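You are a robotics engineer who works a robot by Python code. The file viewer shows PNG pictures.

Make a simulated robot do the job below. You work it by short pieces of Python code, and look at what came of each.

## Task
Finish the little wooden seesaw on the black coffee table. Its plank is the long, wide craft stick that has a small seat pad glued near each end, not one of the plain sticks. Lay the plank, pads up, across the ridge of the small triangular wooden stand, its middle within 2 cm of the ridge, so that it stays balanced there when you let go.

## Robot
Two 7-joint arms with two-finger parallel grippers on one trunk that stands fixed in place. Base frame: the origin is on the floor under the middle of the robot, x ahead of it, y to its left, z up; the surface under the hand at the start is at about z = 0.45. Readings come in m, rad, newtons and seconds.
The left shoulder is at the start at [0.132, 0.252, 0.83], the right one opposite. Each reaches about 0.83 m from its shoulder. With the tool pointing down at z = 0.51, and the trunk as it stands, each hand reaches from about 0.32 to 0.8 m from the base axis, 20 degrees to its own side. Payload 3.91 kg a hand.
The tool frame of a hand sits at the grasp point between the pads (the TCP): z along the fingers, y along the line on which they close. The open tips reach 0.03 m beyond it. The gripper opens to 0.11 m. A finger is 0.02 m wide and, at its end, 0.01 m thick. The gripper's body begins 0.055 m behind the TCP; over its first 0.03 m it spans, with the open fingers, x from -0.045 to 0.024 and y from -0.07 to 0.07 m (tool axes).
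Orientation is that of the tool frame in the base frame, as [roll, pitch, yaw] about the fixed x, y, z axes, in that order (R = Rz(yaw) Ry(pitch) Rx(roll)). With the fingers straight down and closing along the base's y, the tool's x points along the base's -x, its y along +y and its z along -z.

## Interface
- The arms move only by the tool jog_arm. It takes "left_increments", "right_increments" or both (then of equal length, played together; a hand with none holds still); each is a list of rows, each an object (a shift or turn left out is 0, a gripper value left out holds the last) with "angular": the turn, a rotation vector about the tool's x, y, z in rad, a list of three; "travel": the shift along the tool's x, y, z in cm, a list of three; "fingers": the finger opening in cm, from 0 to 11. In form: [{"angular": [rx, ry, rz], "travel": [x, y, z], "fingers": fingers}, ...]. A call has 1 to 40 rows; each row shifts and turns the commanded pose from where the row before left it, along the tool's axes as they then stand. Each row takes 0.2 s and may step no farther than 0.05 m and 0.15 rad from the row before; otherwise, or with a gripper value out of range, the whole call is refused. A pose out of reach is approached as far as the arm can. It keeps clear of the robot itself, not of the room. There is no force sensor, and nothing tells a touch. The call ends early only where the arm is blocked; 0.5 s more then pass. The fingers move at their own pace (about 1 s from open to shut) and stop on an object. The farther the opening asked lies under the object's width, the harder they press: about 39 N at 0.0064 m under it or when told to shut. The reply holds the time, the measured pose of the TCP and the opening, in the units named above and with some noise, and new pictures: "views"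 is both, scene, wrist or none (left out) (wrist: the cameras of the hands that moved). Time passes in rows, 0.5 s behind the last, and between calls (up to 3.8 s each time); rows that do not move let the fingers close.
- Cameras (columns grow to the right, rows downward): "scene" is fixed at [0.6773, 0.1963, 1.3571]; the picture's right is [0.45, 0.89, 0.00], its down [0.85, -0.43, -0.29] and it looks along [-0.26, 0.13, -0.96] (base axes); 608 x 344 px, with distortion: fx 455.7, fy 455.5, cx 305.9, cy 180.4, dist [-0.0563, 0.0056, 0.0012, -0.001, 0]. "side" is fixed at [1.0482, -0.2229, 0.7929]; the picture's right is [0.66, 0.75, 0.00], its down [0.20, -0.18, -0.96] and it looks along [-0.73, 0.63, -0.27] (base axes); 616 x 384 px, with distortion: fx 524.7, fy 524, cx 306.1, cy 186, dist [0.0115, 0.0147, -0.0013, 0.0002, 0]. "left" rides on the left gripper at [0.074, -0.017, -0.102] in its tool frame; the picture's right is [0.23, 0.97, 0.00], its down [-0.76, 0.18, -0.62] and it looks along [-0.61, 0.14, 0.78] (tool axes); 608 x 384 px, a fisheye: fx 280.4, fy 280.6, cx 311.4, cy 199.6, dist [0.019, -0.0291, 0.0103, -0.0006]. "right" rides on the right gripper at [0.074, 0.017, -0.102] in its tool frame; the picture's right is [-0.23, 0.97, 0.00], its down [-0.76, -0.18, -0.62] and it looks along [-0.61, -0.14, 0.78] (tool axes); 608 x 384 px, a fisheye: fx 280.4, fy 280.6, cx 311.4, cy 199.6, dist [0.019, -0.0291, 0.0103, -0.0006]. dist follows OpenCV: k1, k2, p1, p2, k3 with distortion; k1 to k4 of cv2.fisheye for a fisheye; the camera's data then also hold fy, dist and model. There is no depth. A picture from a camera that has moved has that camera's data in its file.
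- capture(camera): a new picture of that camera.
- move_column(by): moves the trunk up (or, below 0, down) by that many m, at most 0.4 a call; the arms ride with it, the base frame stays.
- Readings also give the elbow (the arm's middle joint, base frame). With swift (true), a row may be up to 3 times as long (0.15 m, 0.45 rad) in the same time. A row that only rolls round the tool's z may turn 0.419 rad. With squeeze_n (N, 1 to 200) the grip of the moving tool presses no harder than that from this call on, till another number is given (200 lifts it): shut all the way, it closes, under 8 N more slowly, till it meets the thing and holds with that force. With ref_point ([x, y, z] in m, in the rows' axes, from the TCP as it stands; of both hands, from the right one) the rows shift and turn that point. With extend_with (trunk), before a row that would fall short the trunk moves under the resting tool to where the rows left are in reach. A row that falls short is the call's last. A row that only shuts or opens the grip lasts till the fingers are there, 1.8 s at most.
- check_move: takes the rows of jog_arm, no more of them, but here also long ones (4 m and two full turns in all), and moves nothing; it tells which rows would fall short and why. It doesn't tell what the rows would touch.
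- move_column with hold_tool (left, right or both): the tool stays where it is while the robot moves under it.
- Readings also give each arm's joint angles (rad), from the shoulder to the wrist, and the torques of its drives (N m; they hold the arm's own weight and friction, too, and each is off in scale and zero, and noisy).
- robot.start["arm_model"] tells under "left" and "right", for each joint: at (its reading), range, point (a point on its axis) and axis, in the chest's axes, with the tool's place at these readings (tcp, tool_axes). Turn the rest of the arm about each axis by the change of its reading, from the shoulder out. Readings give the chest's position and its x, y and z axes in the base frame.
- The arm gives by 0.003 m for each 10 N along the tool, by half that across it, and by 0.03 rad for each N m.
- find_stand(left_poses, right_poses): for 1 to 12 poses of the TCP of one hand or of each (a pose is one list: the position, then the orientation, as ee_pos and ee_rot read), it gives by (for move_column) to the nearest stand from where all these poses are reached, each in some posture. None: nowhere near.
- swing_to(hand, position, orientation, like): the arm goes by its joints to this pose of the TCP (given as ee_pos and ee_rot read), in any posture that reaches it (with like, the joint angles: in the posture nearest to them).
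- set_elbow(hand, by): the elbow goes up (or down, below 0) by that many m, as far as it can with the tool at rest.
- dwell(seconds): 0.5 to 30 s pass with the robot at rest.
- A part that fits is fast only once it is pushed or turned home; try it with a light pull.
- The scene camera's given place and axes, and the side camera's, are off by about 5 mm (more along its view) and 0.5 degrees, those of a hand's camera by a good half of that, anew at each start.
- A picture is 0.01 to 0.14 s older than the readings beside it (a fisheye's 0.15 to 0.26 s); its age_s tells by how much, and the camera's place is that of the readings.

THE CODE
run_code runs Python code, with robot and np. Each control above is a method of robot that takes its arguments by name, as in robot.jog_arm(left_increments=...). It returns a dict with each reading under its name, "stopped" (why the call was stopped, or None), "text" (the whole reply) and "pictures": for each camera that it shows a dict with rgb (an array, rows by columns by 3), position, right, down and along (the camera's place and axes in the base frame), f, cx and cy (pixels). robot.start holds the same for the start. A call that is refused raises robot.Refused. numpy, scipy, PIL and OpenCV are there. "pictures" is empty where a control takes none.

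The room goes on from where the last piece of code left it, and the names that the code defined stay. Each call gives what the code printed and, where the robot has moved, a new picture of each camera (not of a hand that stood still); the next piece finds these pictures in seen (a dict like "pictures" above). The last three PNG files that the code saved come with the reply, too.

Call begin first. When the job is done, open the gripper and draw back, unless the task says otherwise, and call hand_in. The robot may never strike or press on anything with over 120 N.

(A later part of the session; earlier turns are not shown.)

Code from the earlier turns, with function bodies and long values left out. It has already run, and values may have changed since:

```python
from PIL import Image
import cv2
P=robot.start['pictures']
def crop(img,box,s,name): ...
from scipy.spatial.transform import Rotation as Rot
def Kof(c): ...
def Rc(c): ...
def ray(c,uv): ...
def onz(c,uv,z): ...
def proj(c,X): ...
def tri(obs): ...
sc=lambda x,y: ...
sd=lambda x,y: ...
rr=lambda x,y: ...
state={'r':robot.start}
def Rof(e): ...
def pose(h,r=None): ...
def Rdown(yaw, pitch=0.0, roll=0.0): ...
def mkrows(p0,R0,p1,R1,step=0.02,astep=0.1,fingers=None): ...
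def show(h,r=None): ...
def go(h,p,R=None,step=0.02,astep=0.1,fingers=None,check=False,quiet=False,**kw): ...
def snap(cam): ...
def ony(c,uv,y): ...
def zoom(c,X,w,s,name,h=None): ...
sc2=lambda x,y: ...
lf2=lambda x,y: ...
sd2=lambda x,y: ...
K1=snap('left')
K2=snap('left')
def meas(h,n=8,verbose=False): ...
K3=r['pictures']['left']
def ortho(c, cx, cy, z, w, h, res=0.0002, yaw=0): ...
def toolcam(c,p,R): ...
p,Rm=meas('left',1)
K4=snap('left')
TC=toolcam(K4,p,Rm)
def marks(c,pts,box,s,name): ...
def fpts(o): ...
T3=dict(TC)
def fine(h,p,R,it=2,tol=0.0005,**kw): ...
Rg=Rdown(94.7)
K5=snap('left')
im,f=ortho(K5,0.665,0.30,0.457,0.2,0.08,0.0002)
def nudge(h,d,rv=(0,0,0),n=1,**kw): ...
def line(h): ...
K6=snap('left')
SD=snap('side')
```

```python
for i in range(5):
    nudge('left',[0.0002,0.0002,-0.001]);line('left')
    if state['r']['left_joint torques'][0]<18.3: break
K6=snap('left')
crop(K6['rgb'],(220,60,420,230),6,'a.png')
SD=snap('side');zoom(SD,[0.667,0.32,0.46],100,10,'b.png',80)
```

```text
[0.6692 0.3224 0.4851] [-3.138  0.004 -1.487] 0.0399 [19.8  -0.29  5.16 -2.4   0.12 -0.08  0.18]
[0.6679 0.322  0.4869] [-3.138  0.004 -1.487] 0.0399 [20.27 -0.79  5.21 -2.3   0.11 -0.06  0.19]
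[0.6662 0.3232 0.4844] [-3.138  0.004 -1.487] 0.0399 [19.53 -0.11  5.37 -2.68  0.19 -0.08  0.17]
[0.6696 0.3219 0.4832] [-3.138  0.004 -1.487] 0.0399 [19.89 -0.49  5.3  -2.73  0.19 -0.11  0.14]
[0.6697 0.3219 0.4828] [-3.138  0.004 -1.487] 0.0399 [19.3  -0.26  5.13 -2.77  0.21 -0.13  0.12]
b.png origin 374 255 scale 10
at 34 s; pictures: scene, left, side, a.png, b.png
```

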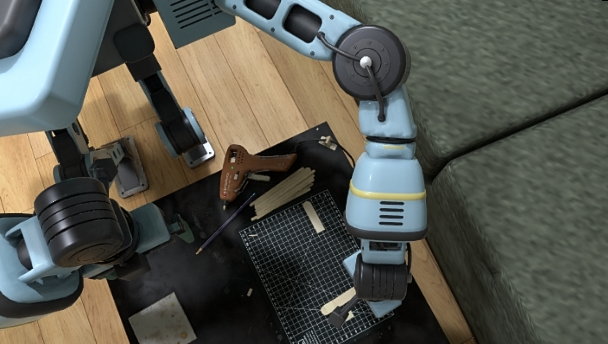

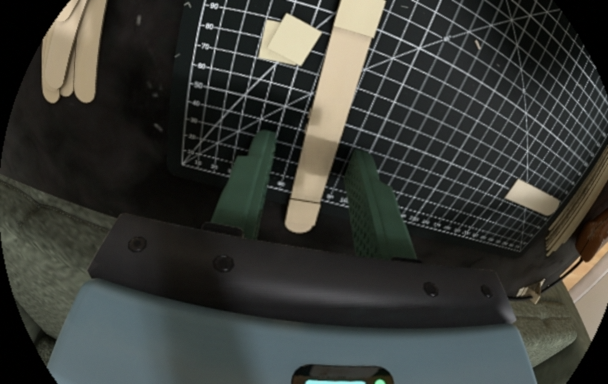

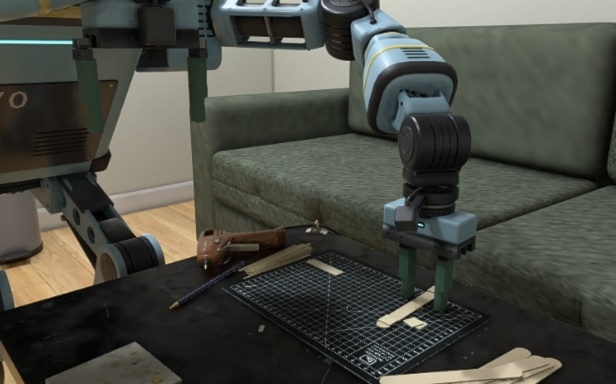

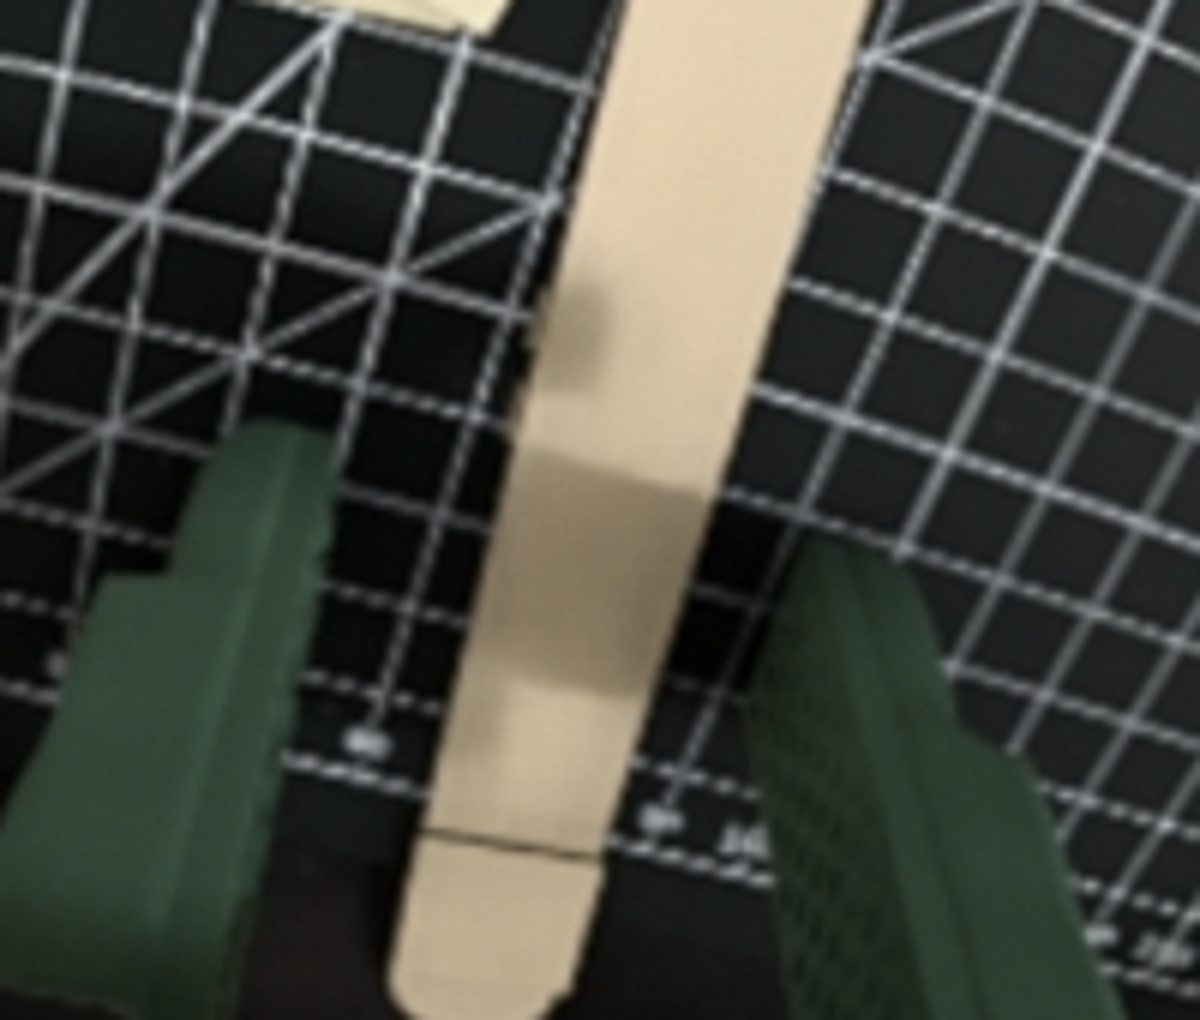

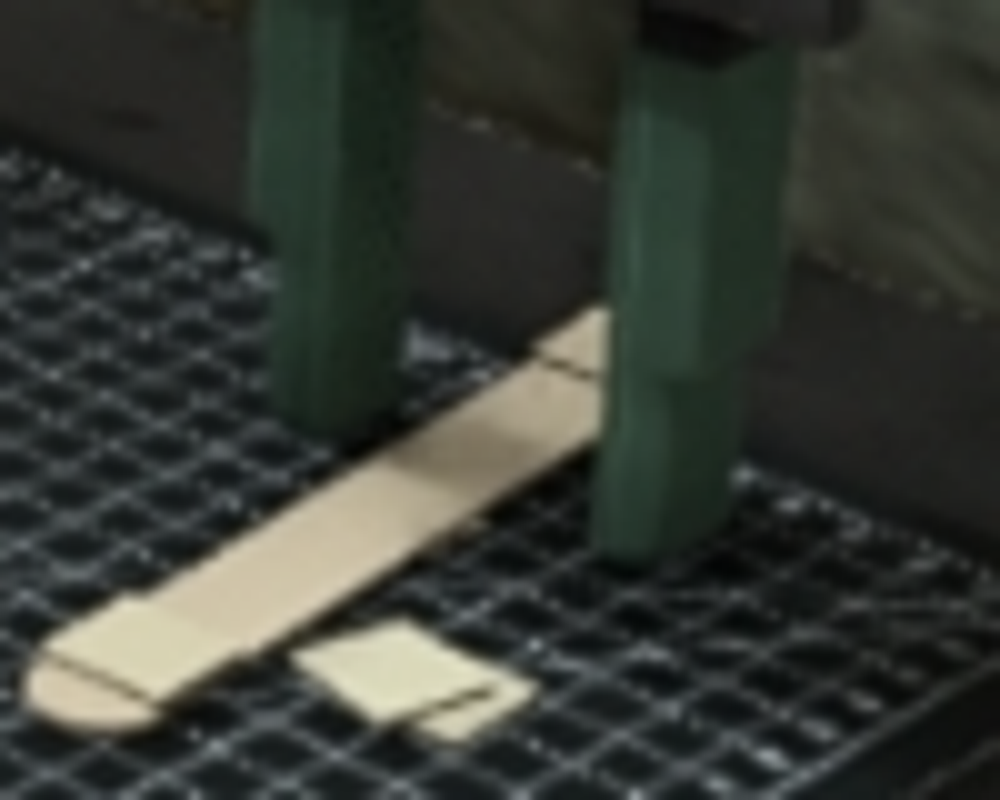

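```python
from scipy.optimize import least_squares
from scipy.ndimage import map_coordinates,gaussian_filter
def gridpts(c,z=0.455,xs=np.arange(0.543,0.735,0.01),ys=np.arange(0.183,0.335,0.01),off=(0,0)):
    # find the mat's line crossings near their nominal places
    res=0.0002;cx,cy=0.635,0.26
    im,f=ortho(c,cx,cy,z,0.2,0.24,res); g=im.astype(float).mean(2)
    t=np.zeros((41,41));k=np.exp(-0.5*(np.arange(-20,21)/3.)**2);t+=k[None,:];t=np.maximum(t,k[:,None])
    m=cv2.matchTemplate(g.astype(np.float32),t.astype(np.float32),cv2.TM_CCOEFF_NORMED)
    out=[]
    for x in xs:
        for y in ys:
            i=int(round((x+off[0]-cx)/res+g.shape[0]/2))-20;j=int(round((y+off[1]-cy)/res+g.shape[1]/2))-20
            if i<18 or j<18 or i>m.shape[0]-19 or j>m.shape[1]-19: continue
            w=m[i-17:i+18,j-17:j+18];a,b=np.unravel_index(w.argmax(),w.shape)
            if w.max()<0.75 or a in(0,34) or b in (0,34): continue
            da=0.5*(w[a-1,b]-w[a+1,b])/(w[a-1,b]-2*w[a,b]+w[a+1,b]);db=0.5*(w[a,b-1]-w[a,b+1])/(w[a,b-1]-2*w[a,b]+w[a,b+1])
            X=f(j-17+b+db+20,i-17+a+da+20);out.append((x,y,*proj(c,X)[0]))
    return np.array(out)
def pnp(c,G,z=0.455):
    X=np.c_[G[:,:2],np.full(len(G),z)]
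    def mk(v):
        d=dict(c);Q=Rot.from_rotvec(v[3:]).as_matrix();d['position']=c['position']+v[:3]
        for k in('right','down','along'): d[k]=Q@c[k]
        return d
    s=least_squares(lambda v:(proj(mk(v),X)-G[:,2:]).ravel(),np.zeros(6),loss='soft_l1',f_scale=0.3)
    return mk(s.x),s.x,np.sqrt(np.mean(s.fun**2))
xs=np.arange(0.5425,0.735,0.01);ys=np.arange(0.1875,0.335,0.01)
for n,c in (('K1',K1),('K2',K2),('K3',K3),('K4',K4),('K5',K5),('K6',K6)):
    G=gridpts(c,xs=xs-(0.003 if n in('K1','K2','K3') else 0),ys=ys+0.001); G[:,0]+=(0.003 if n in('K1','K2','K3') else 0)
    d,v,e=pnp(c,G);print(n,len(G),c['position'],v,e)
p,Rm=pose('left');print(toolcam(K6,p,Rm)['position'])
```

```text
K1 129 [0.5902 0.2937 0.6177] [ 0.0025 -0.0009 -0.0005  0.0026 -0.0048  0.0015] 0.10253944164271726
K2 159 [0.5299 0.292  0.6079] [ 0.0025 -0.0018 -0.0002  0.0032 -0.0023  0.0008] 0.0725700827845133
K3 160 [0.5669 0.2926 0.6514] [ 0.0033 -0.0004 -0.0002  0.004  -0.0026  0.002 ] 0.09506448265963278
K4 176 [0.6883 0.2524 0.649 ] [ 0.0015 -0.0003 -0.      0.0045 -0.0012  0.0004] 0.0643018235071986
K5 172 [0.6911 0.2487 0.6026] [ 0.0007  0.0004 -0.0006  0.0041  0.001  -0.0004] 0.06883721298250865
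K6 167 [0.6922 0.2498 0.5854] [ 0.002  -0.0005  0.0007  0.0032 -0.0007  0.0011] 0.06611822516879653
[ 0.0733 -0.0168 -0.1028]
at 34 s; pictures: none, as the robot has not moved
```

```python
nudge('left',[-0.0015,0,0]);line('left')
r=robot.jog_arm(left_increments=[{'fingers':f} for f in (3.6,3.2,2.8,2.4)],squeeze_n=12);state['r']=r;line('left')
K7=snap('left')
r=robot.jog_arm(left_increments=[{'fingers':0.0}]+[{}]*4,squeeze_n=12);state['r']=r;line('left')
K8=snap('left')
crop(K8['rgb'],(220,60,420,240),6,'a.png')
SD=snap('side');zoom(SD,[0.667,0.32,0.46],100,10,'b.png',80)
G=gridpts(K8,xs=xs,ys=ys+0.001);d,v,e=pnp(K8,G);print(len(G),d['position'],v,e)
```

```text
[0.6676 0.3227 0.4823] [-3.138  0.002 -1.487] 0.0399 [18.47 -1.62  4.32 -1.95  0.13 -0.31  0.21]
[0.6666 0.3232 0.4832] [ 3.141  0.    -1.486] 0.025 [18.58 -0.64  4.38 -2.13  0.18 -0.16  0.19]
[0.6667 0.3231 0.4832] [ 3.141 -0.001 -1.485] 0.0169 [18.08 -0.66  4.38 -2.46  0.17 -0.19  0.16]
b.png origin 374 255 scale 10
172 [0.6925 0.2507 0.5857] [ 0.0014 -0.0006  0.0006  0.0037  0.0011  0.0012] 0.062048032385437185
at 38 s; pictures: scene, left, side, a.png, b.png
```

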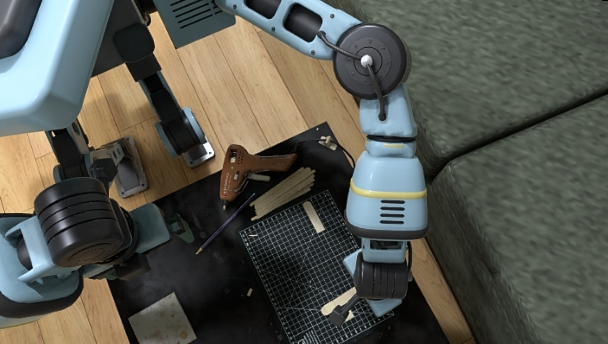

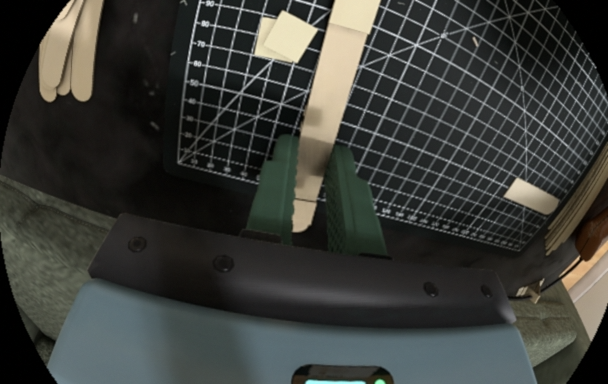

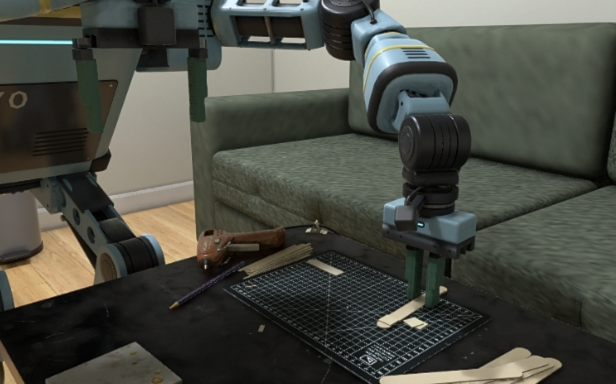

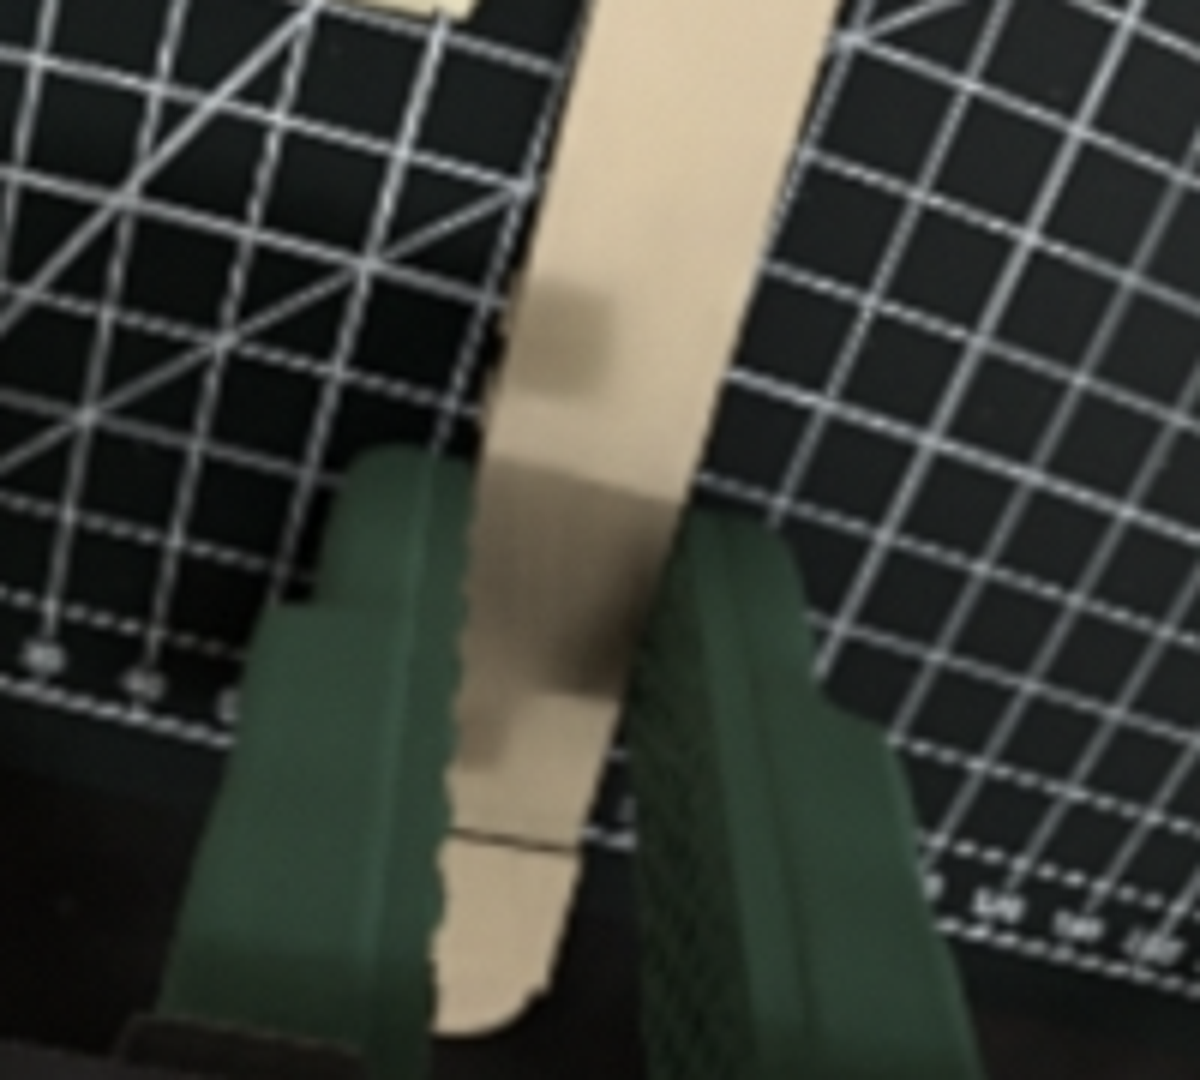

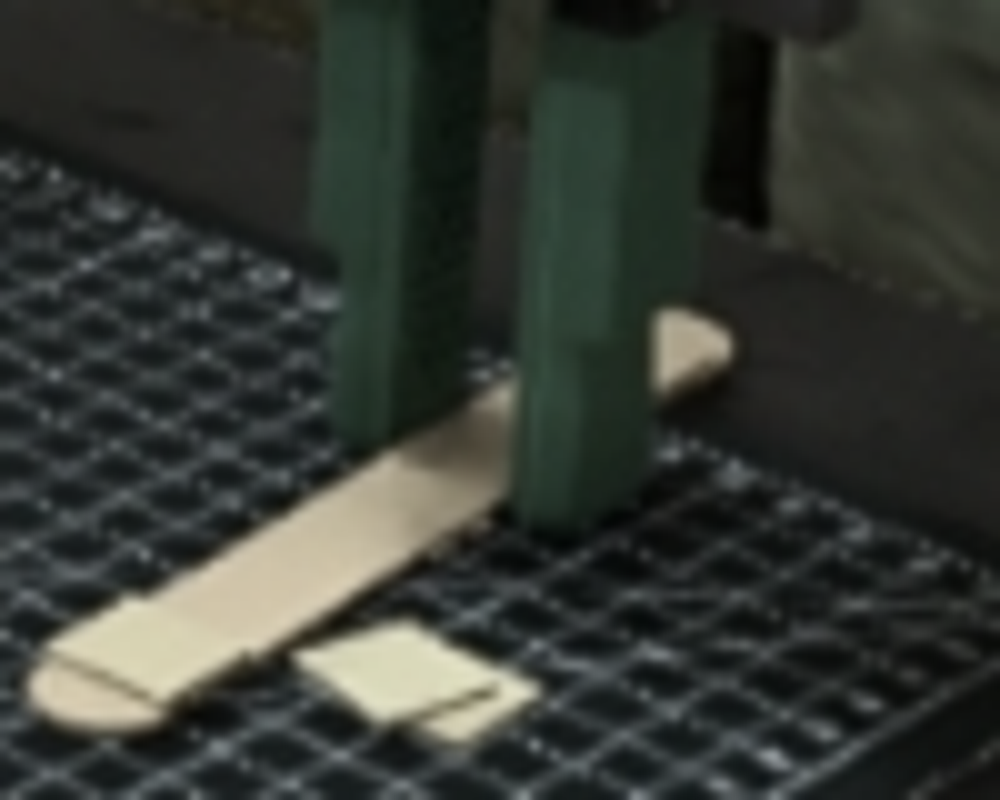

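```python
nudge('left',[0,0,0.012],n=6);line('left')
nudge('left',[0,0,0.03],n=6);line('left')
robot.dwell(seconds=0.5)
K9=snap('left')
crop(K9['rgb'],(220,0,420,240),5,'a.png')
SD=snap('side');zoom(SD,[0.667,0.30,0.48],120,9,'b.png',100)
```

```text
[0.6663 0.3227 0.4933] [ 3.141  0.    -1.488] 0.0169 [20.25 -0.72  5.25 -2.58  0.2  -0.17  0.12]
[0.6681 0.3215 0.524 ] [ 3.141  0.    -1.488] 0.0169 [20.09 -0.43  5.56 -2.57  0.21 -0.2   0.21]
b.png origin 355 236 scale 9
at 41 s; pictures: scene, left, side, a.png, b.png
```

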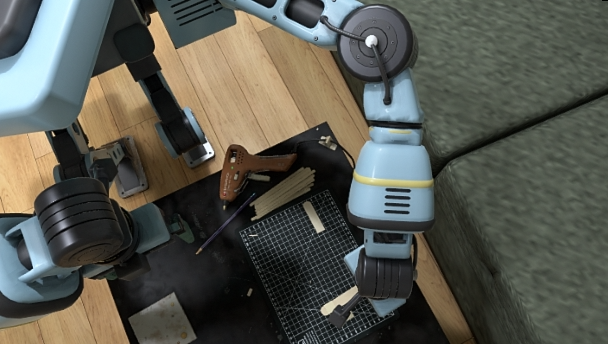

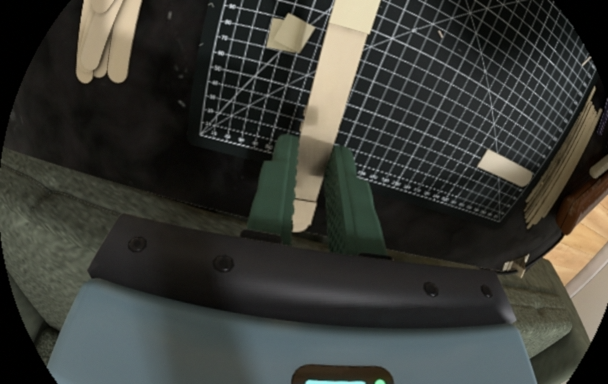

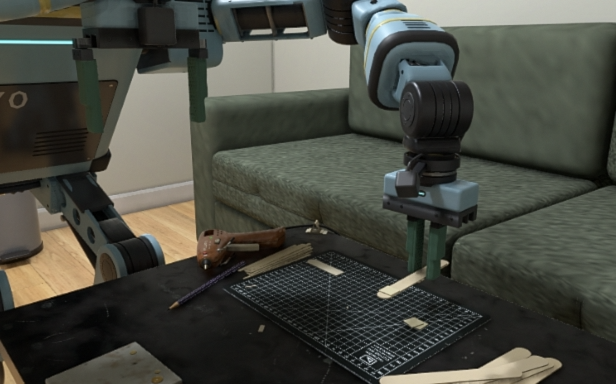

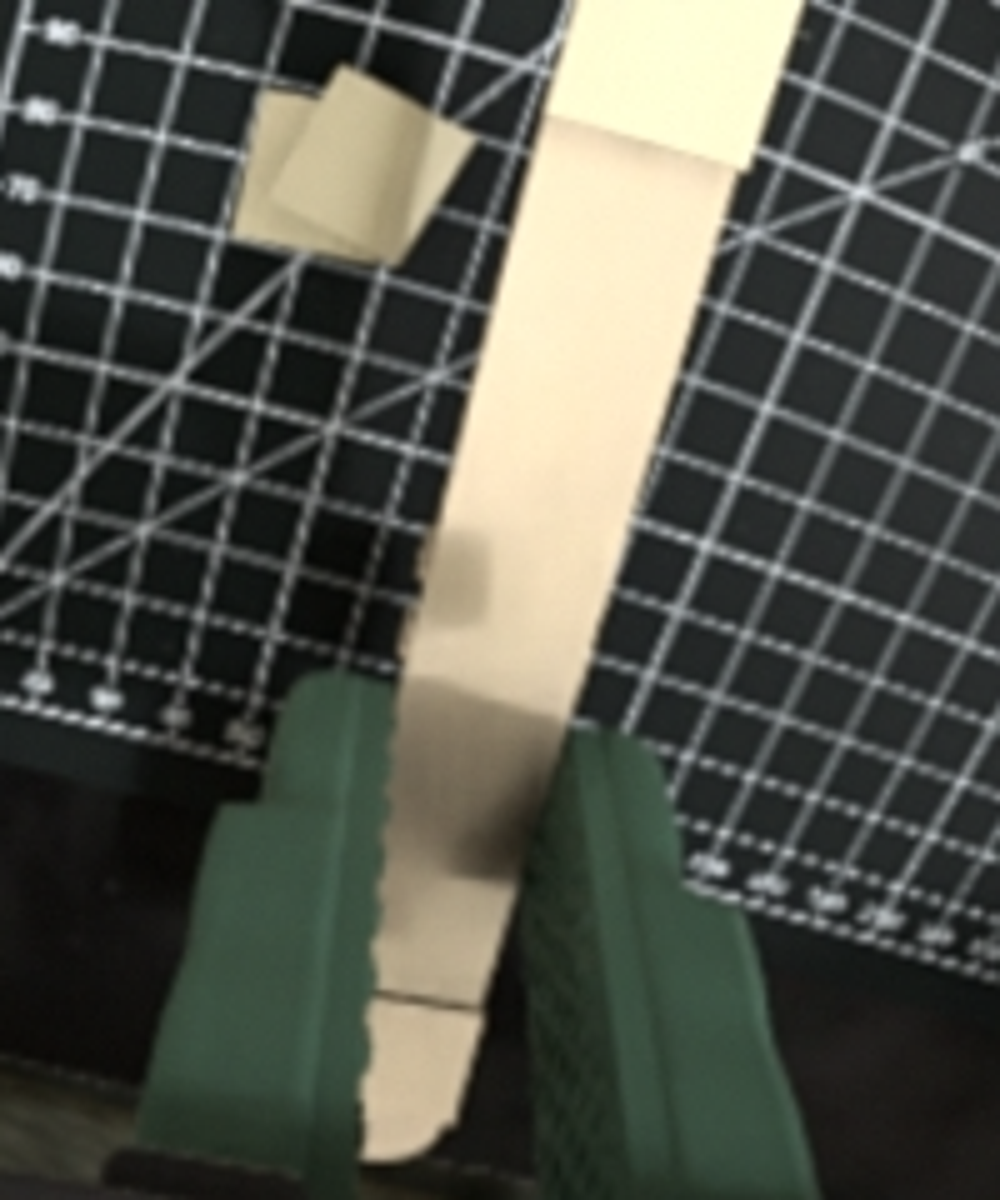

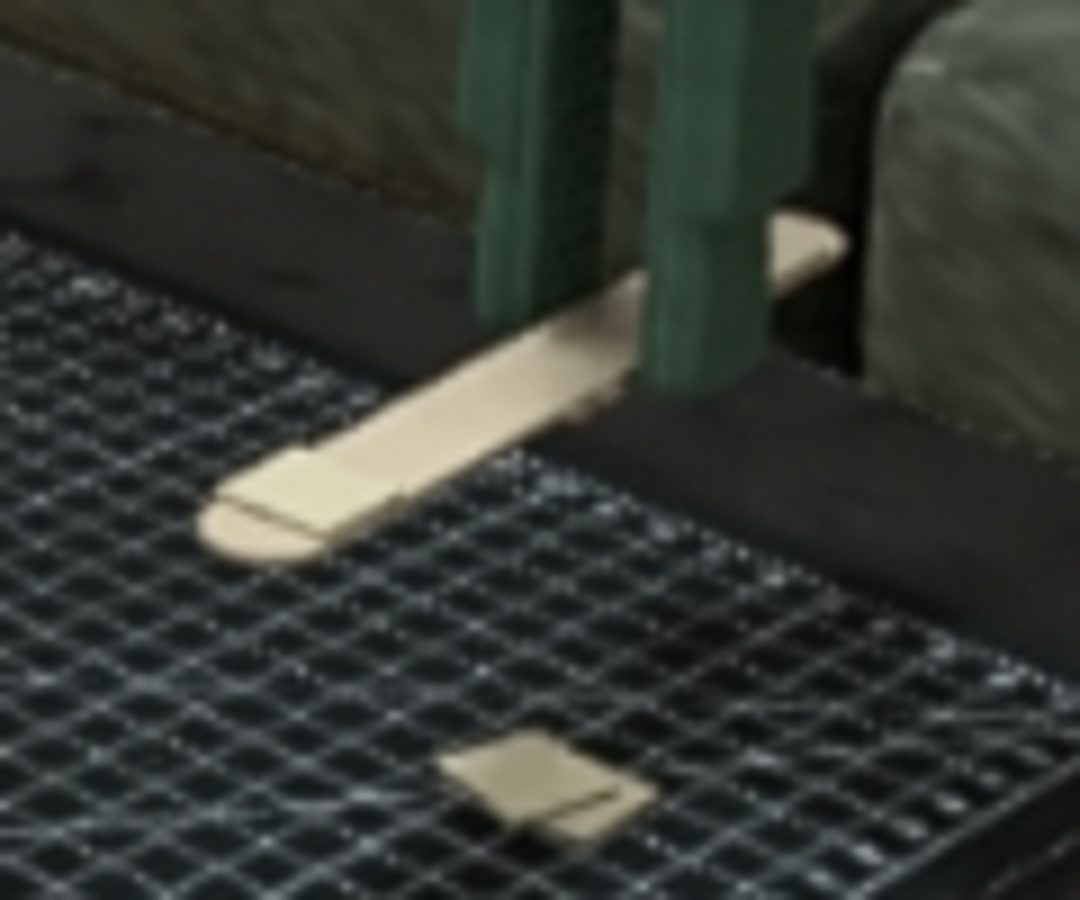

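```python
ridge=np.array([0.3667,0.3991,0.4712]); YAW=36.5
es=np.array([np.cos(np.radians(YAW)),np.sin(np.radians(YAW)),0]); el=np.array([es[1],-es[0],0]) # es along plank, el along ridge toward the observer
go('left',[0.66,0.325,0.58],Rg,step=0.015)
go('left',ridge+es*0.02+[0,0,0.11],Rdown(YAW),step=0.015,astep=0.06)
CR=np.array([0.074,0.017,-0.102])
def obs(D,e,psi,phi,roll=0):
    R=Rdown(psi,-(90-phi))@Rot.from_euler('z',roll,degrees=True).as_matrix();c=ridge+D*(el*np.cos(np.radians(e))+np.array([0,0,np.sin(np.radians(e))]))
    return c-R@CR,R
for a in [(0.22,11,127,27),(0.22,11,110,27),(0.22,11,95,27)]:
    p,R=obs(*a);print(a,p,robot.find_stand(right_poses=[[float(v) for v in list(p)+list(Rot.from_matrix(R).as_euler('xyz'))]])['text'])
    go('right',p,R,step=0.03,check=True)
```

```text
left pos [0.6596 0.3253 0.5781] rot [ 3.141  0.001 -1.484] open 0.0169 q [-0.524  2.438  0.942  1.37   1.878 -1.176  2.197] elb [0.3961 0.4484 0.8791] stopped None
left pos [0.3824 0.4141 0.5816] rot [ 3.136  0.005 -2.508] open 0.0169 q [-0.192  1.447  0.799  2.349  1.388 -1.492  1.325] elb [0.1282 0.5846 0.8004] stopped None
(0.22, 11, 127, 27) [0.4338 0.3351 0.5328] by: None
right hand would fall short: row 16, 17, 18, 19, 20, 21, 22, 23, 24 (row 16: joint 7 at its end (1 is at the shoulder); short by 0.006 m and 0.035 rad; no clear posture reaches the last pose from here; it does with the tool turned by [0.14, -0.192, -0.471] rad about the base axes; with extend_with the robot looks for a place from which the rows are in reach)
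(0.22, 11, 110, 27) [0.4686 0.3483 0.5328] by: None
right hand would fall short: row 17, 18, 19, 20, 21, 22 (row 17: joint 7 at its end (1 is at the shoulder); short by 0.011 m and 0.052 rad; no clear posture reaches the last pose from here; with extend_with the robot looks for a place from which the rows are in reach)
(0.22, 11, 95, 27) [0.5012 0.351  0.5328] by: None
right hand would fall short: row 18, 19, 20 (row 18: joint 7 at its end (1 is at the shoulder); short by 0.018 m and 0.087 rad; no clear posture reaches the last pose from here; with extend_with the robot looks for a place from which the rows are in reach)
at 47 s; pictures: scene, left, side
```

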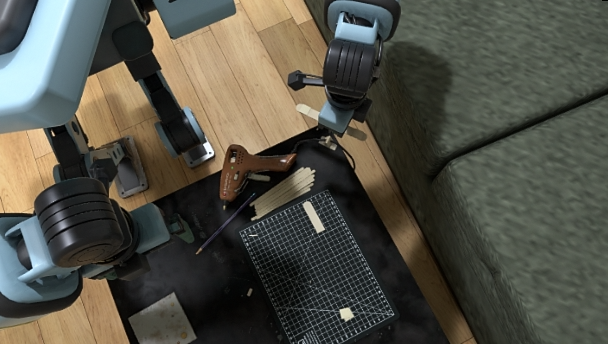

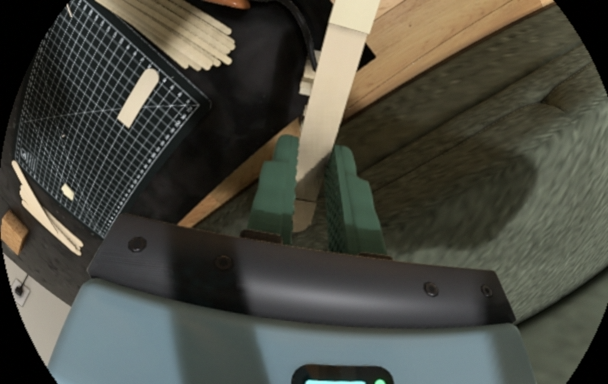

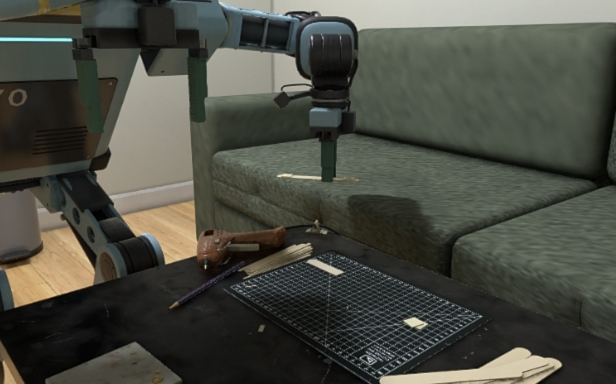

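```python
L0=snap('left');crop(L0['rgb'],(0,150,120,320),6,'a.png')
AM=robot.start['arm_model']
def fk(h,q,r=None):
    r=r or state['r'];m=AM[h];T=np.eye(4);pts=[]
    for i in range(7):
        a=np.array(m['axis'][i]);a=a/np.linalg.norm(a);p=np.array(m['point'][i]);pts.append((T@np.r_[p,1])[:3])
        Q=Rot.from_rotvec(a*(q[i]-m['at'][i])).as_matrix();A=np.eye(4);A[:3,:3]=Q;A[:3,3]=p-Q@p;T=T@A
    C=np.array(r['chest axes']).T;cp=np.array(r['chest position'])
    return cp+C@(T@np.r_[m['tcp'],1])[:3],C@T[:3,:3]@np.array(m['tool_axes']).T,cp+np.array(pts)@C.T
for h in('left','right'):
    p,R,pts=fk(h,state['r'][h+'_joint angles']);print(p,pose(h)[0],Rot.from_matrix(R.T@pose(h)[1]).as_rotvec());print(pts)
print(state['r']['chest position'],state['r']['trunk travel left (down, up)'])
rng=np.array(AM['right']['range']);rs=np.random.RandomState(0)
def ik(h,p,R,q0):
    rg=np.array(AM[h]['range'])
    def f(q):
        a,B,_=fk(h,q);return np.r_[a-p,0.2*Rot.from_matrix(R.T@B).as_rotvec(),1e-4*(q-q0)]
    s=least_squares(f,np.clip(q0,rg[:,0]+.06,rg[:,1]-.06),bounds=(rg[:,0]+.05,rg[:,1]-.05),max_nfev=60);return s.x,np.linalg.norm(s.fun[:6])
q0=np.array(state['r']['right_joint angles'])
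for a in [(0.22,11,127,27,0),(0.22,11,110,27,0),(0.22,11,95,27,0),(0.22,20,100,40,0),(0.24,25,100,45,0),(0.22,20,110,25,45),(0.22,25,110,25,90),(0.22,20,110,25,-45)]:
    p,R=obs(*a)
    for qq in (q0,q0+[0,0,0,0,0,-1,-1],np.array([2.2,0,-1.1,1,1.4,-1,0.]),np.array([2.2,0,-1.1,1,-1.4,1,2.5])):
        q,e=ik('right',p,R,qq);print(a,q.round(2),round(e,4))
```

```text
[0.3834 0.4132 0.582 ] [0.3824 0.4141 0.5816] [-0.0038  0.0011  0.002 ]
[[0.1325 0.181  0.8299]
 [0.1325 0.251  0.8299]
 [0.1223 0.35   0.823 ]
 [0.1279 0.5839 0.8014]
 [0.222  0.5446 0.7884]
 [0.3826 0.4123 0.7719]
 [0.3829 0.4126 0.717 ]]
[0.4921 0.0325 0.7309] [0.4928 0.0352 0.73  ] [ 0.0004  0.0022 -0.0007]
[[ 0.1325 -0.183   0.8299]
 [ 0.1325 -0.253   0.8299]
 [ 0.231  -0.2596  0.8155]
 [ 0.4646 -0.2478  0.7942]
 [ 0.4937 -0.1571  0.8329]
 [ 0.4919  0.0323  0.9209]
 [ 0.492   0.0323  0.8659]]
[0.1183, -0.001, 0.844] [-0.1, 0.414]
(0.22, 11, 127, 27, 0) [ 2.22 -0.35 -2.19  1.07 -2.81 -0.58 -2.09] 0.0552
(0.22, 11, 127, 27, 0) [ 2.22 -0.35 -2.19  1.07 -2.81 -0.58 -2.09] 0.0552
(0.22, 11, 127, 27, 0) [ 1.86 -0.35 -1.57  0.88  2.19 -0.86 -1.42] 0.0293
(0.22, 11, 127, 27, 0) [ 1.86 -0.35 -1.57  0.88 -0.95  0.86  1.72] 0.0293
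(0.22, 11, 110, 27, 0) [ 2.17 -0.35 -2.12  1.04 -2.81 -0.37 -2.02] 0.0416
(0.22, 11, 110, 27, 0) [ 2.17 -0.35 -2.12  1.04 -2.81 -0.37 -2.02] 0.0416
(0.22, 11, 110, 27, 0) [ 1.85 -0.35 -1.57  0.88  2.1  -0.63 -1.22] 0.0203
(0.22, 11, 110, 27, 0) [ 1.85 -0.35 -1.57  0.88 -1.05  0.63  1.92] 0.0203
(0.22, 11, 95, 27, 0) [ 2.11 -0.35 -2.01  1.09 -1.87  0.02 -2.95] 0.0372
(0.22, 11, 95, 27, 0) [ 2.11 -0.35 -2.01  1.09 -1.87  0.02 -2.95] 0.0372
(0.22, 11, 95, 27, 0) [ 1.84 -0.35 -1.57  0.89  1.88 -0.45 -0.91] 0.0126
(0.22, 11, 95, 27, 0) [ 1.84 -0.35 -1.57  0.89 -1.27  0.45  2.23] 0.0126
(0.22, 20, 100, 40, 0) [ 2.14 -0.35 -1.93  1.18 -1.92  0.29 -2.95] 0.0558
(0.22, 20, 100, 40, 0) [ 2.14 -0.35 -1.93  1.18 -1.92  0.29 -2.95] 0.0558
(0.22, 20, 100, 40, 0) [ 1.9  -0.35 -1.57  0.99  1.57 -0.61 -0.6 ] 0.0316
(0.22, 20, 100, 40, 0) [ 1.9  -0.35 -1.57  0.99 -1.57  0.61  2.54] 0.0316
(0.24, 25, 100, 45, 0) [ 2.22 -0.35 -1.92  1.21 -1.85  0.37 -2.95] 0.057
(0.24, 25, 100, 45, 0) [ 2.22 -0.35 -1.92  1.21 -1.85  0.37 -2.95] 0.057
(0.24, 25, 100, 45, 0) [ 1.97 -0.35 -1.57  1.01  1.55 -0.7  -0.53] 0.03
(0.24, 25, 100, 45, 0) [ 1.97 -0.35 -1.57  1.01 -1.59  0.7   2.61] 0.03
(0.22, 20, 110, 25, 45) [ 1.89 -0.35 -1.56  0.99 -1.57  0.52 -2.95] 0.0692
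(0.22, 20, 110, 25, 45) [ 1.89 -0.35 -1.56  0.99 -1.57  0.52 -2.95] 0.0692
(0.22, 20, 110, 25, 45) [ 1.89 -0.35 -1.57  0.8   2.24 -0.63 -0.55] 0.041
(0.22, 20, 110, 25, 45) [ 1.89 -0.35 -1.57  0.8  -0.9   0.63  2.59] 0.041
(0.22, 25, 110, 25, 90) [ 1.82 -0.35 -1.51  0.73 -0.98  0.67 -2.95] 0.0438
(0.22, 25, 110, 25, 90) [ 1.82 -0.35 -1.51  0.73 -0.98  0.67 -2.95] 0.0438
(0.22, 25, 110, 25, 90) [ 1.84 -0.35 -1.57  0.72  2.28 -0.65  0.12] 0.0436
(0.22, 25, 110, 25, 90) [ 1.95 -0.35 -1.87  0.73 -0.28  0.57  2.95] 0.0479
(0.22, 20, 110, 25, -45) [ 2.25 -0.35 -2.1   1.21 -2.81 -0.3  -2.75] 0.0127
(0.22, 20, 110, 25, -45) [ 2.25 -0.35 -2.1   1.21 -2.81 -0.3  -2.75] 0.0127
(0.22, 20, 110, 25, -45) [ 1.65 -0.31 -1.31  1.13  1.57 -0.79 -1.71] 0.0
(0.22, 20, 110, 25, -45) [ 1.71 -0.3  -1.39  1.13 -1.47  0.73  1.43] 0.0
at 47 s; pictures: a.png
```

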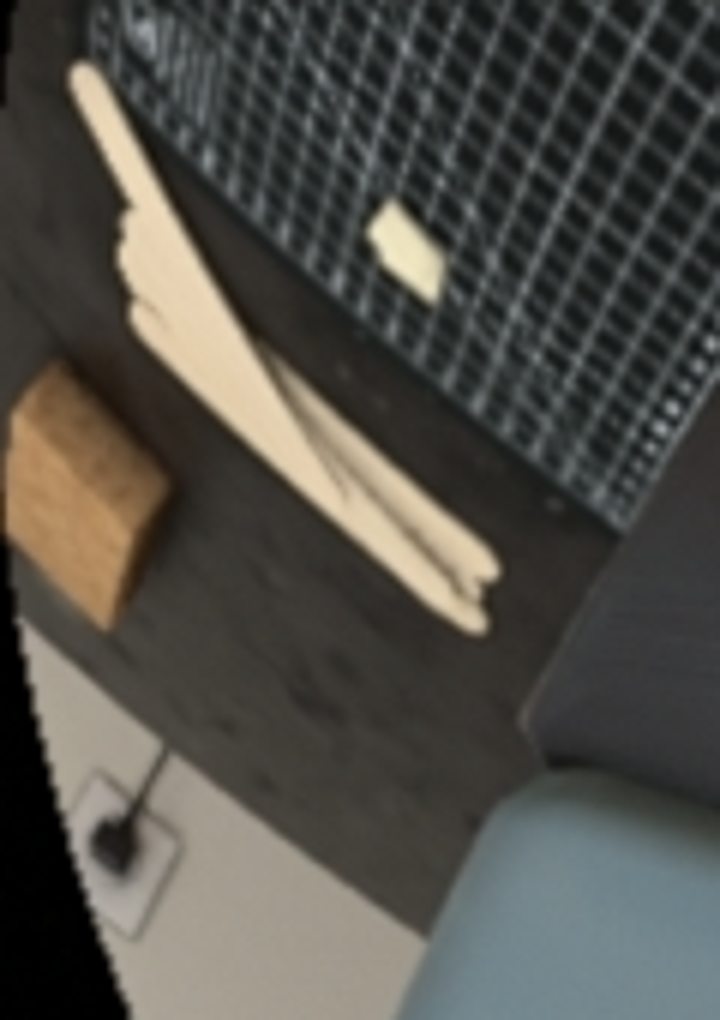

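```python
from scipy.optimize import minimize
def handpts(sign,o):
    P_=[(x,s*(o/2+0.012),z,0.008) for x in(0,) for s in(-1,1) for z in (0.024,0,-0.02,-0.04)]
    P_+=[(x,y,z,0.015) for x in(-0.012,0.012) for y in np.linspace(-0.06,0.06,5) for z in(-0.07,-0.10)]
    P_+=[(-0.033,0,-0.07,0.018),(-0.033,0,-0.09,0.018),(0.078,sign*0.017,-0.11,0.025),(0.05,sign*0.01,-0.14,0.015),(0,0,-0.14,0.04),(0,0,-0.19,0.06)]
    return np.array(P_)
LP=handpts(-1,0.04);LP=np.vstack([LP,[(x,0,0.027,0.01) for x in np.linspace(-0.05,0.09,8)]])
pl=ridge+es*0.02+[0,0,0.028];Rl=Rdown(YAW)
LW=np.vstack([LP[:,:3]@Rl.T+pl+[0,0,dz] for dz in (0,0.04,0.08)]);LR=np.tile(LP[:,3],3)
RP=handpts(1,0.11)
TR=toolcam(P['right'],*pose('right',robot.start))
def camat(p,R):
    d=dict(TR);d['position']=p+R@TR['position']
    for k in('right','down','along'): d[k]=R@TR[k]
    return d
def ev(q):
    p,R,pts=fk('right',q);W=RP[:,:3]@R.T+p
    cl=(np.linalg.norm(W[:,None]-LW[None],axis=2)-RP[:,3:4]-LR[None]).min()
    zt=(W[:,2]-RP[:,3]).min()
    c=camat(p,R);d=c['position']-ridge;u=proj(c,ridge)[0]
    return dict(p=p,R=R,cl=cl,zt=zt,D=np.linalg.norm(d),s=d@es,e=np.degrees(np.arctan2(d[2],d@el)),u=u,elb=pts[3])
def cost(q):
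    o=ev(q);h=lambda x:max(0,x)
    return o['D']+10*o['s']**2+0.0005*h(o['e']-20)+200*h(0.04-o['cl'])**2+200*h(0.505-o['zt'])**2+1e-4*(h(35-o['u'][1])**2+h(o['u'][1]-110)**2+h(abs(o['u'][0]-311)-150)**2)
res=[]
for qq in ([1.71,-0.3,-1.39,1.13,-1.47,0.73,1.43],[2.14,-0.3,-1.93,1.18,-1.92,0.29,-2.8],[1.84,-0.3,-1.57,0.89,-1.27,0.45,2.23],[1.8,-0.3,-1.39,1.13,-1.47,1.0,0.5],[2.2,-0.3,-1.5,1.3,-1.7,1.3,-2.0],[1.9,-0.3,-1.5,1.0,-1.7,1.0,-1.0]):
    s=minimize(cost,qq,method='SLSQP',bounds=list(zip(rng[:,0]+.1,rng[:,1]-.1)),options={'maxiter':200,'ftol':1e-9});o=ev(s.x);res.append((s.x,o))
    print(s.x.round(2),round(s.fun,3),{k:np.round(v,3) for k,v in o.items() if k!='R'},'z',o['R'][:,2],'x',o['R'][:,0])
```

```text
[ 1.75 -0.3  -1.47  1.08 -1.32  0.54  1.63] 0.218 {'p': array([0.435, 0.342, 0.561]), 'cl': np.float64(0.037), 'zt': np.float64(0.504), 'D': np.float64(0.216), 's': np.float64(-0.005), 'e': np.float64(15.894), 'u': array([408.168,  64.01 ]), 'elb': array([ 0.389, -0.126,  0.658])} z [-0.2168  0.9095 -0.3547] x [ 0.5609 -0.1813 -0.8078]
[ 2.11 -0.3  -1.97  1.24 -2.64 -0.06 -2.8 ] 0.227 {'p': array([0.433, 0.335, 0.562]), 'cl': np.float64(0.036), 'zt': np.float64(0.504), 'D': np.float64(0.217), 's': np.float64(-0.024), 'e': np.float64(15.811), 'u': array([421.545,  71.59 ]), 'elb': array([ 0.43 , -0.128,  0.743])} z [-0.0814  0.9373 -0.339 ] x [ 0.5754 -0.2335 -0.7838]
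[ 1.82 -0.23 -1.62  1.25 -1.61  0.29  2.06] 0.228 {'p': array([0.433, 0.334, 0.563]), 'cl': np.float64(0.036), 'zt': np.float64(0.505), 'D': np.float64(0.218), 's': np.float64(-0.026), 'e': np.float64(15.93), 'u': array([421.672,  68.501]), 'elb': array([ 0.405, -0.148,  0.668])} z [-0.0785  0.9387 -0.3357] x [ 0.5634 -0.236  -0.7917]
[ 1.47 -0.14 -1.24  1.25 -0.89  0.61  0.5 ] 0.245 {'p': array([0.425, 0.288, 0.593]), 'cl': np.float64(0.038), 'zt': np.float64(0.503), 'D': np.float64(0.243), 's': np.float64(-0.005), 'e': np.float64(14.55), 'u': array([462.621,  34.121]), 'elb': array([ 0.346, -0.177,  0.584])} z [-0.2422  0.9662  0.0883] x [ 0.8218  0.2527 -0.5106]
[ 1.66 -0.3  -1.39  1.02 -0.97  1.06 -0.69] 0.233 {'p': array([0.354, 0.295, 0.563]), 'cl': np.float64(0.039), 'zt': np.float64(0.503), 'D': np.float64(0.22), 's': np.float64(0.004), 'e': np.float64(43.313), 'u': array([462.264,  87.105]), 'elb': array([ 0.373, -0.126,  0.635])} z [-0.6773  0.7085 -0.1981] x [0.4329 0.6015 0.6714]
[ 1.79 -0.3  -1.56  1.04 -1.19  0.73 -1.15] 0.237 {'p': array([0.403, 0.316, 0.522]), 'cl': np.float64(0.039), 'zt': np.float64(0.503), 'D': np.float64(0.22), 's': np.float64(-0.014), 'e': np.float64(48.821), 'u': array([320.291, 110.094]), 'elb': array([ 0.393, -0.126,  0.664])} z [-0.3926  0.7857 -0.478 ] x [-0.2136  0.4276  0.8783]
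at 47 s; pictures: none, as the robot has not moved
```

```python
qo,oo=res[0];po,Ro=oo['p'],oo['R']
ps=np.array([0.52,0.20,0.68])
qs,e=ik('right',ps,Ro,qo);print(qs,e,fk('right',qs)[2])
r=robot.swing_to(hand='right',position=[float(v) for v in ps],orientation=[float(v) for v in Rot.from_matrix(Ro).as_euler('xyz')],like=[float(v) for v in qs]);state['r']=r
show('right');show('left')
go('right',po+[0.01,-0.02,0.01],Ro,check=True)
```

```text
[ 1.967   0.0965 -1.3091  1.4516 -1.2015  0.7402  1.7719] 3.5761472716380256e-08 [[ 0.1325 -0.183   0.8299]
 [ 0.1325 -0.253   0.8299]
 [ 0.2244 -0.2626  0.7923]
 [ 0.4446 -0.2562  0.7108]
 [ 0.5001 -0.1698  0.7143]
 [ 0.5612  0.0272  0.7473]
 [ 0.5493  0.0772  0.7279]]
right pos [0.5204 0.2006 0.68  ] rot [-2.217  0.942 -0.312] open 0.1098 q [ 1.96   0.096 -1.304  1.449 -1.201  0.747  1.768] elb [ 0.446  -0.2539  0.7107] stopped None
left pos [0.3826 0.4137 0.5815] rot [ 3.136  0.005 -2.507] open 0.0169 q [-0.195  1.452  0.794  2.347  1.388 -1.489  1.328] elb [0.1294 0.5862 0.802 ] stopped None
every row is in reach
at 52 s; pictures: scene, right, side
```

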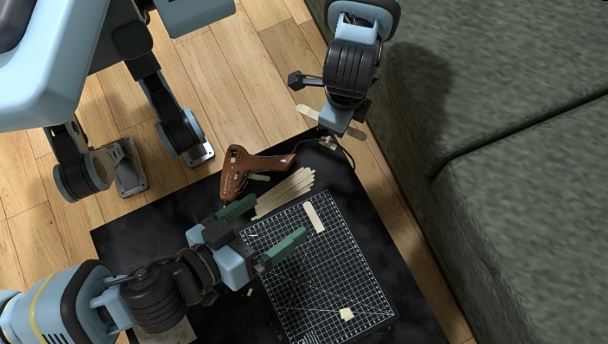

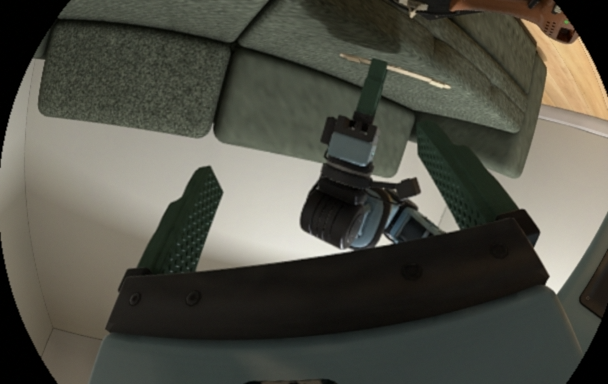

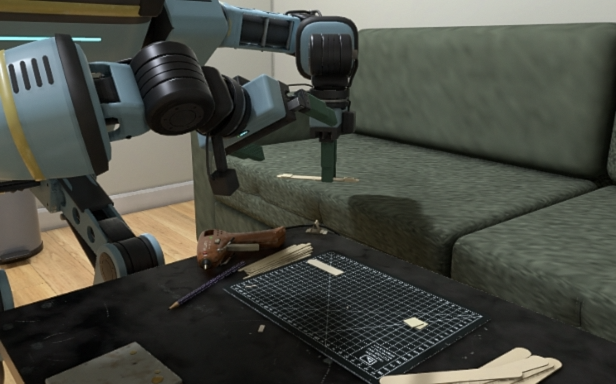

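```python
go('right',po+[0.02,-0.035,0.035],Ro,step=0.015,fingers=1.0)
show('left');print(state['r']['chest position'])
robot.dwell(seconds=0.5)
O1=snap('right');print(O1['position'])
```

```text
right pos [0.4551 0.3068 0.5954] rot [-2.215  0.94  -0.308] open 0.0103 q [ 1.829 -0.178 -1.449  1.241 -1.323  0.569  1.735] elb [ 0.4149 -0.1644  0.6697] stopped None
left pos [0.3826 0.4138 0.5815] rot [ 3.136  0.007 -2.507] open 0.0169 q [-0.194  1.452  0.794  2.347  1.388 -1.489  1.328] elb [0.1294 0.5862 0.802 ] stopped None
[0.1183, 0.0008, 0.8444]
[0.5027 0.1933 0.5651]
at 55 s; pictures: scene, right, side
```

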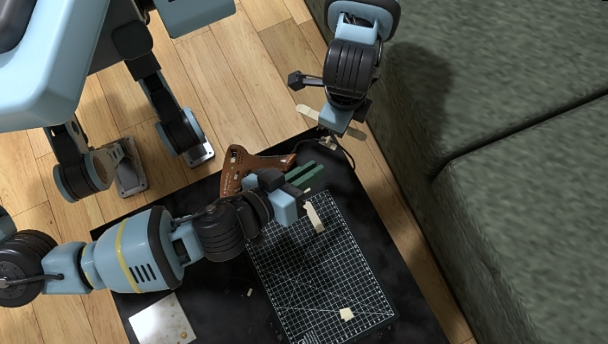

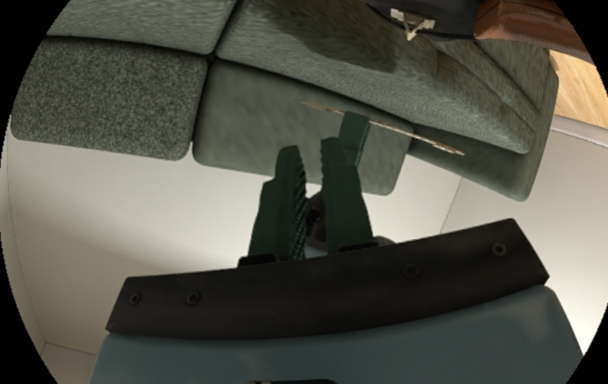

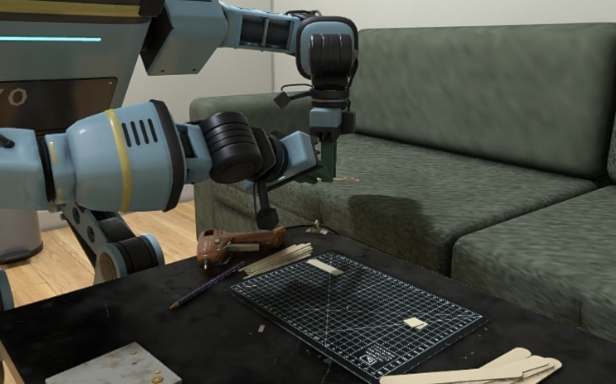

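```python
go('right',po+[0.004,0.0,0.0],Ro,step=0.008)
robot.dwell(seconds=0.5)
def snapn(cam,n=4):
    cs=[snap(cam) for i in range(n)];d=dict(cs[-1]);d['rgb']=np.mean([c['rgb'].astype(np.float32) for c in cs],0).astype(np.float32);return d
def plane(c,O,ex,ey,w,h,res):
    W=int(round(w/res));H=int(round(h/res));jj,ii=np.meshgrid(np.arange(W),np.arange(H))
    X=np.array(O)+((jj-W/2)*res)[...,None]*ex+((ii-H/2)*res)[...,None]*ey
    u=proj(c,X.reshape(-1,3)).reshape(H,W,2).astype(np.float32)
    return cv2.remap(c['rgb'].astype(np.float32),u[...,0],u[...,1],cv2.INTER_CUBIC)
def u8(im,g=0.7,gain=1.0): return (255*np.clip(gain*im/255.,0,1)**g).astype(np.uint8)
ez=np.array([0,0,1.])
near=ridge+el*0.0095
O2=snapn('right');print(O2['position'],(O2['position']-ridge)@es)
a=plane(O2,near+ez*0.035,es,-ez,0.2,0.15,0.0002);Image.fromarray(u8(a)).save('a.png')
a=plane(O2,near-ez*0.005,es,-ez,0.06,0.045,0.00006);Image.fromarray(u8(a)).save('b.png')
a=plane(O2,near+ez*0.082,es,-ez,0.06,0.03,0.00006);Image.fromarray(u8(a)).save('c.png')
```

```text
right pos [0.44   0.343  0.5623] rot [-2.216  0.944 -0.315] open 0.0103 q [ 1.749 -0.304 -1.456  1.063 -1.314  0.552  1.62 ] elb [ 0.3873 -0.1231  0.6578] stopped None
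[0.4887 0.2303 0.5316] -0.0023355494083258993
at 57 s; pictures: scene, right, side, a.png, b.png, c.png
```

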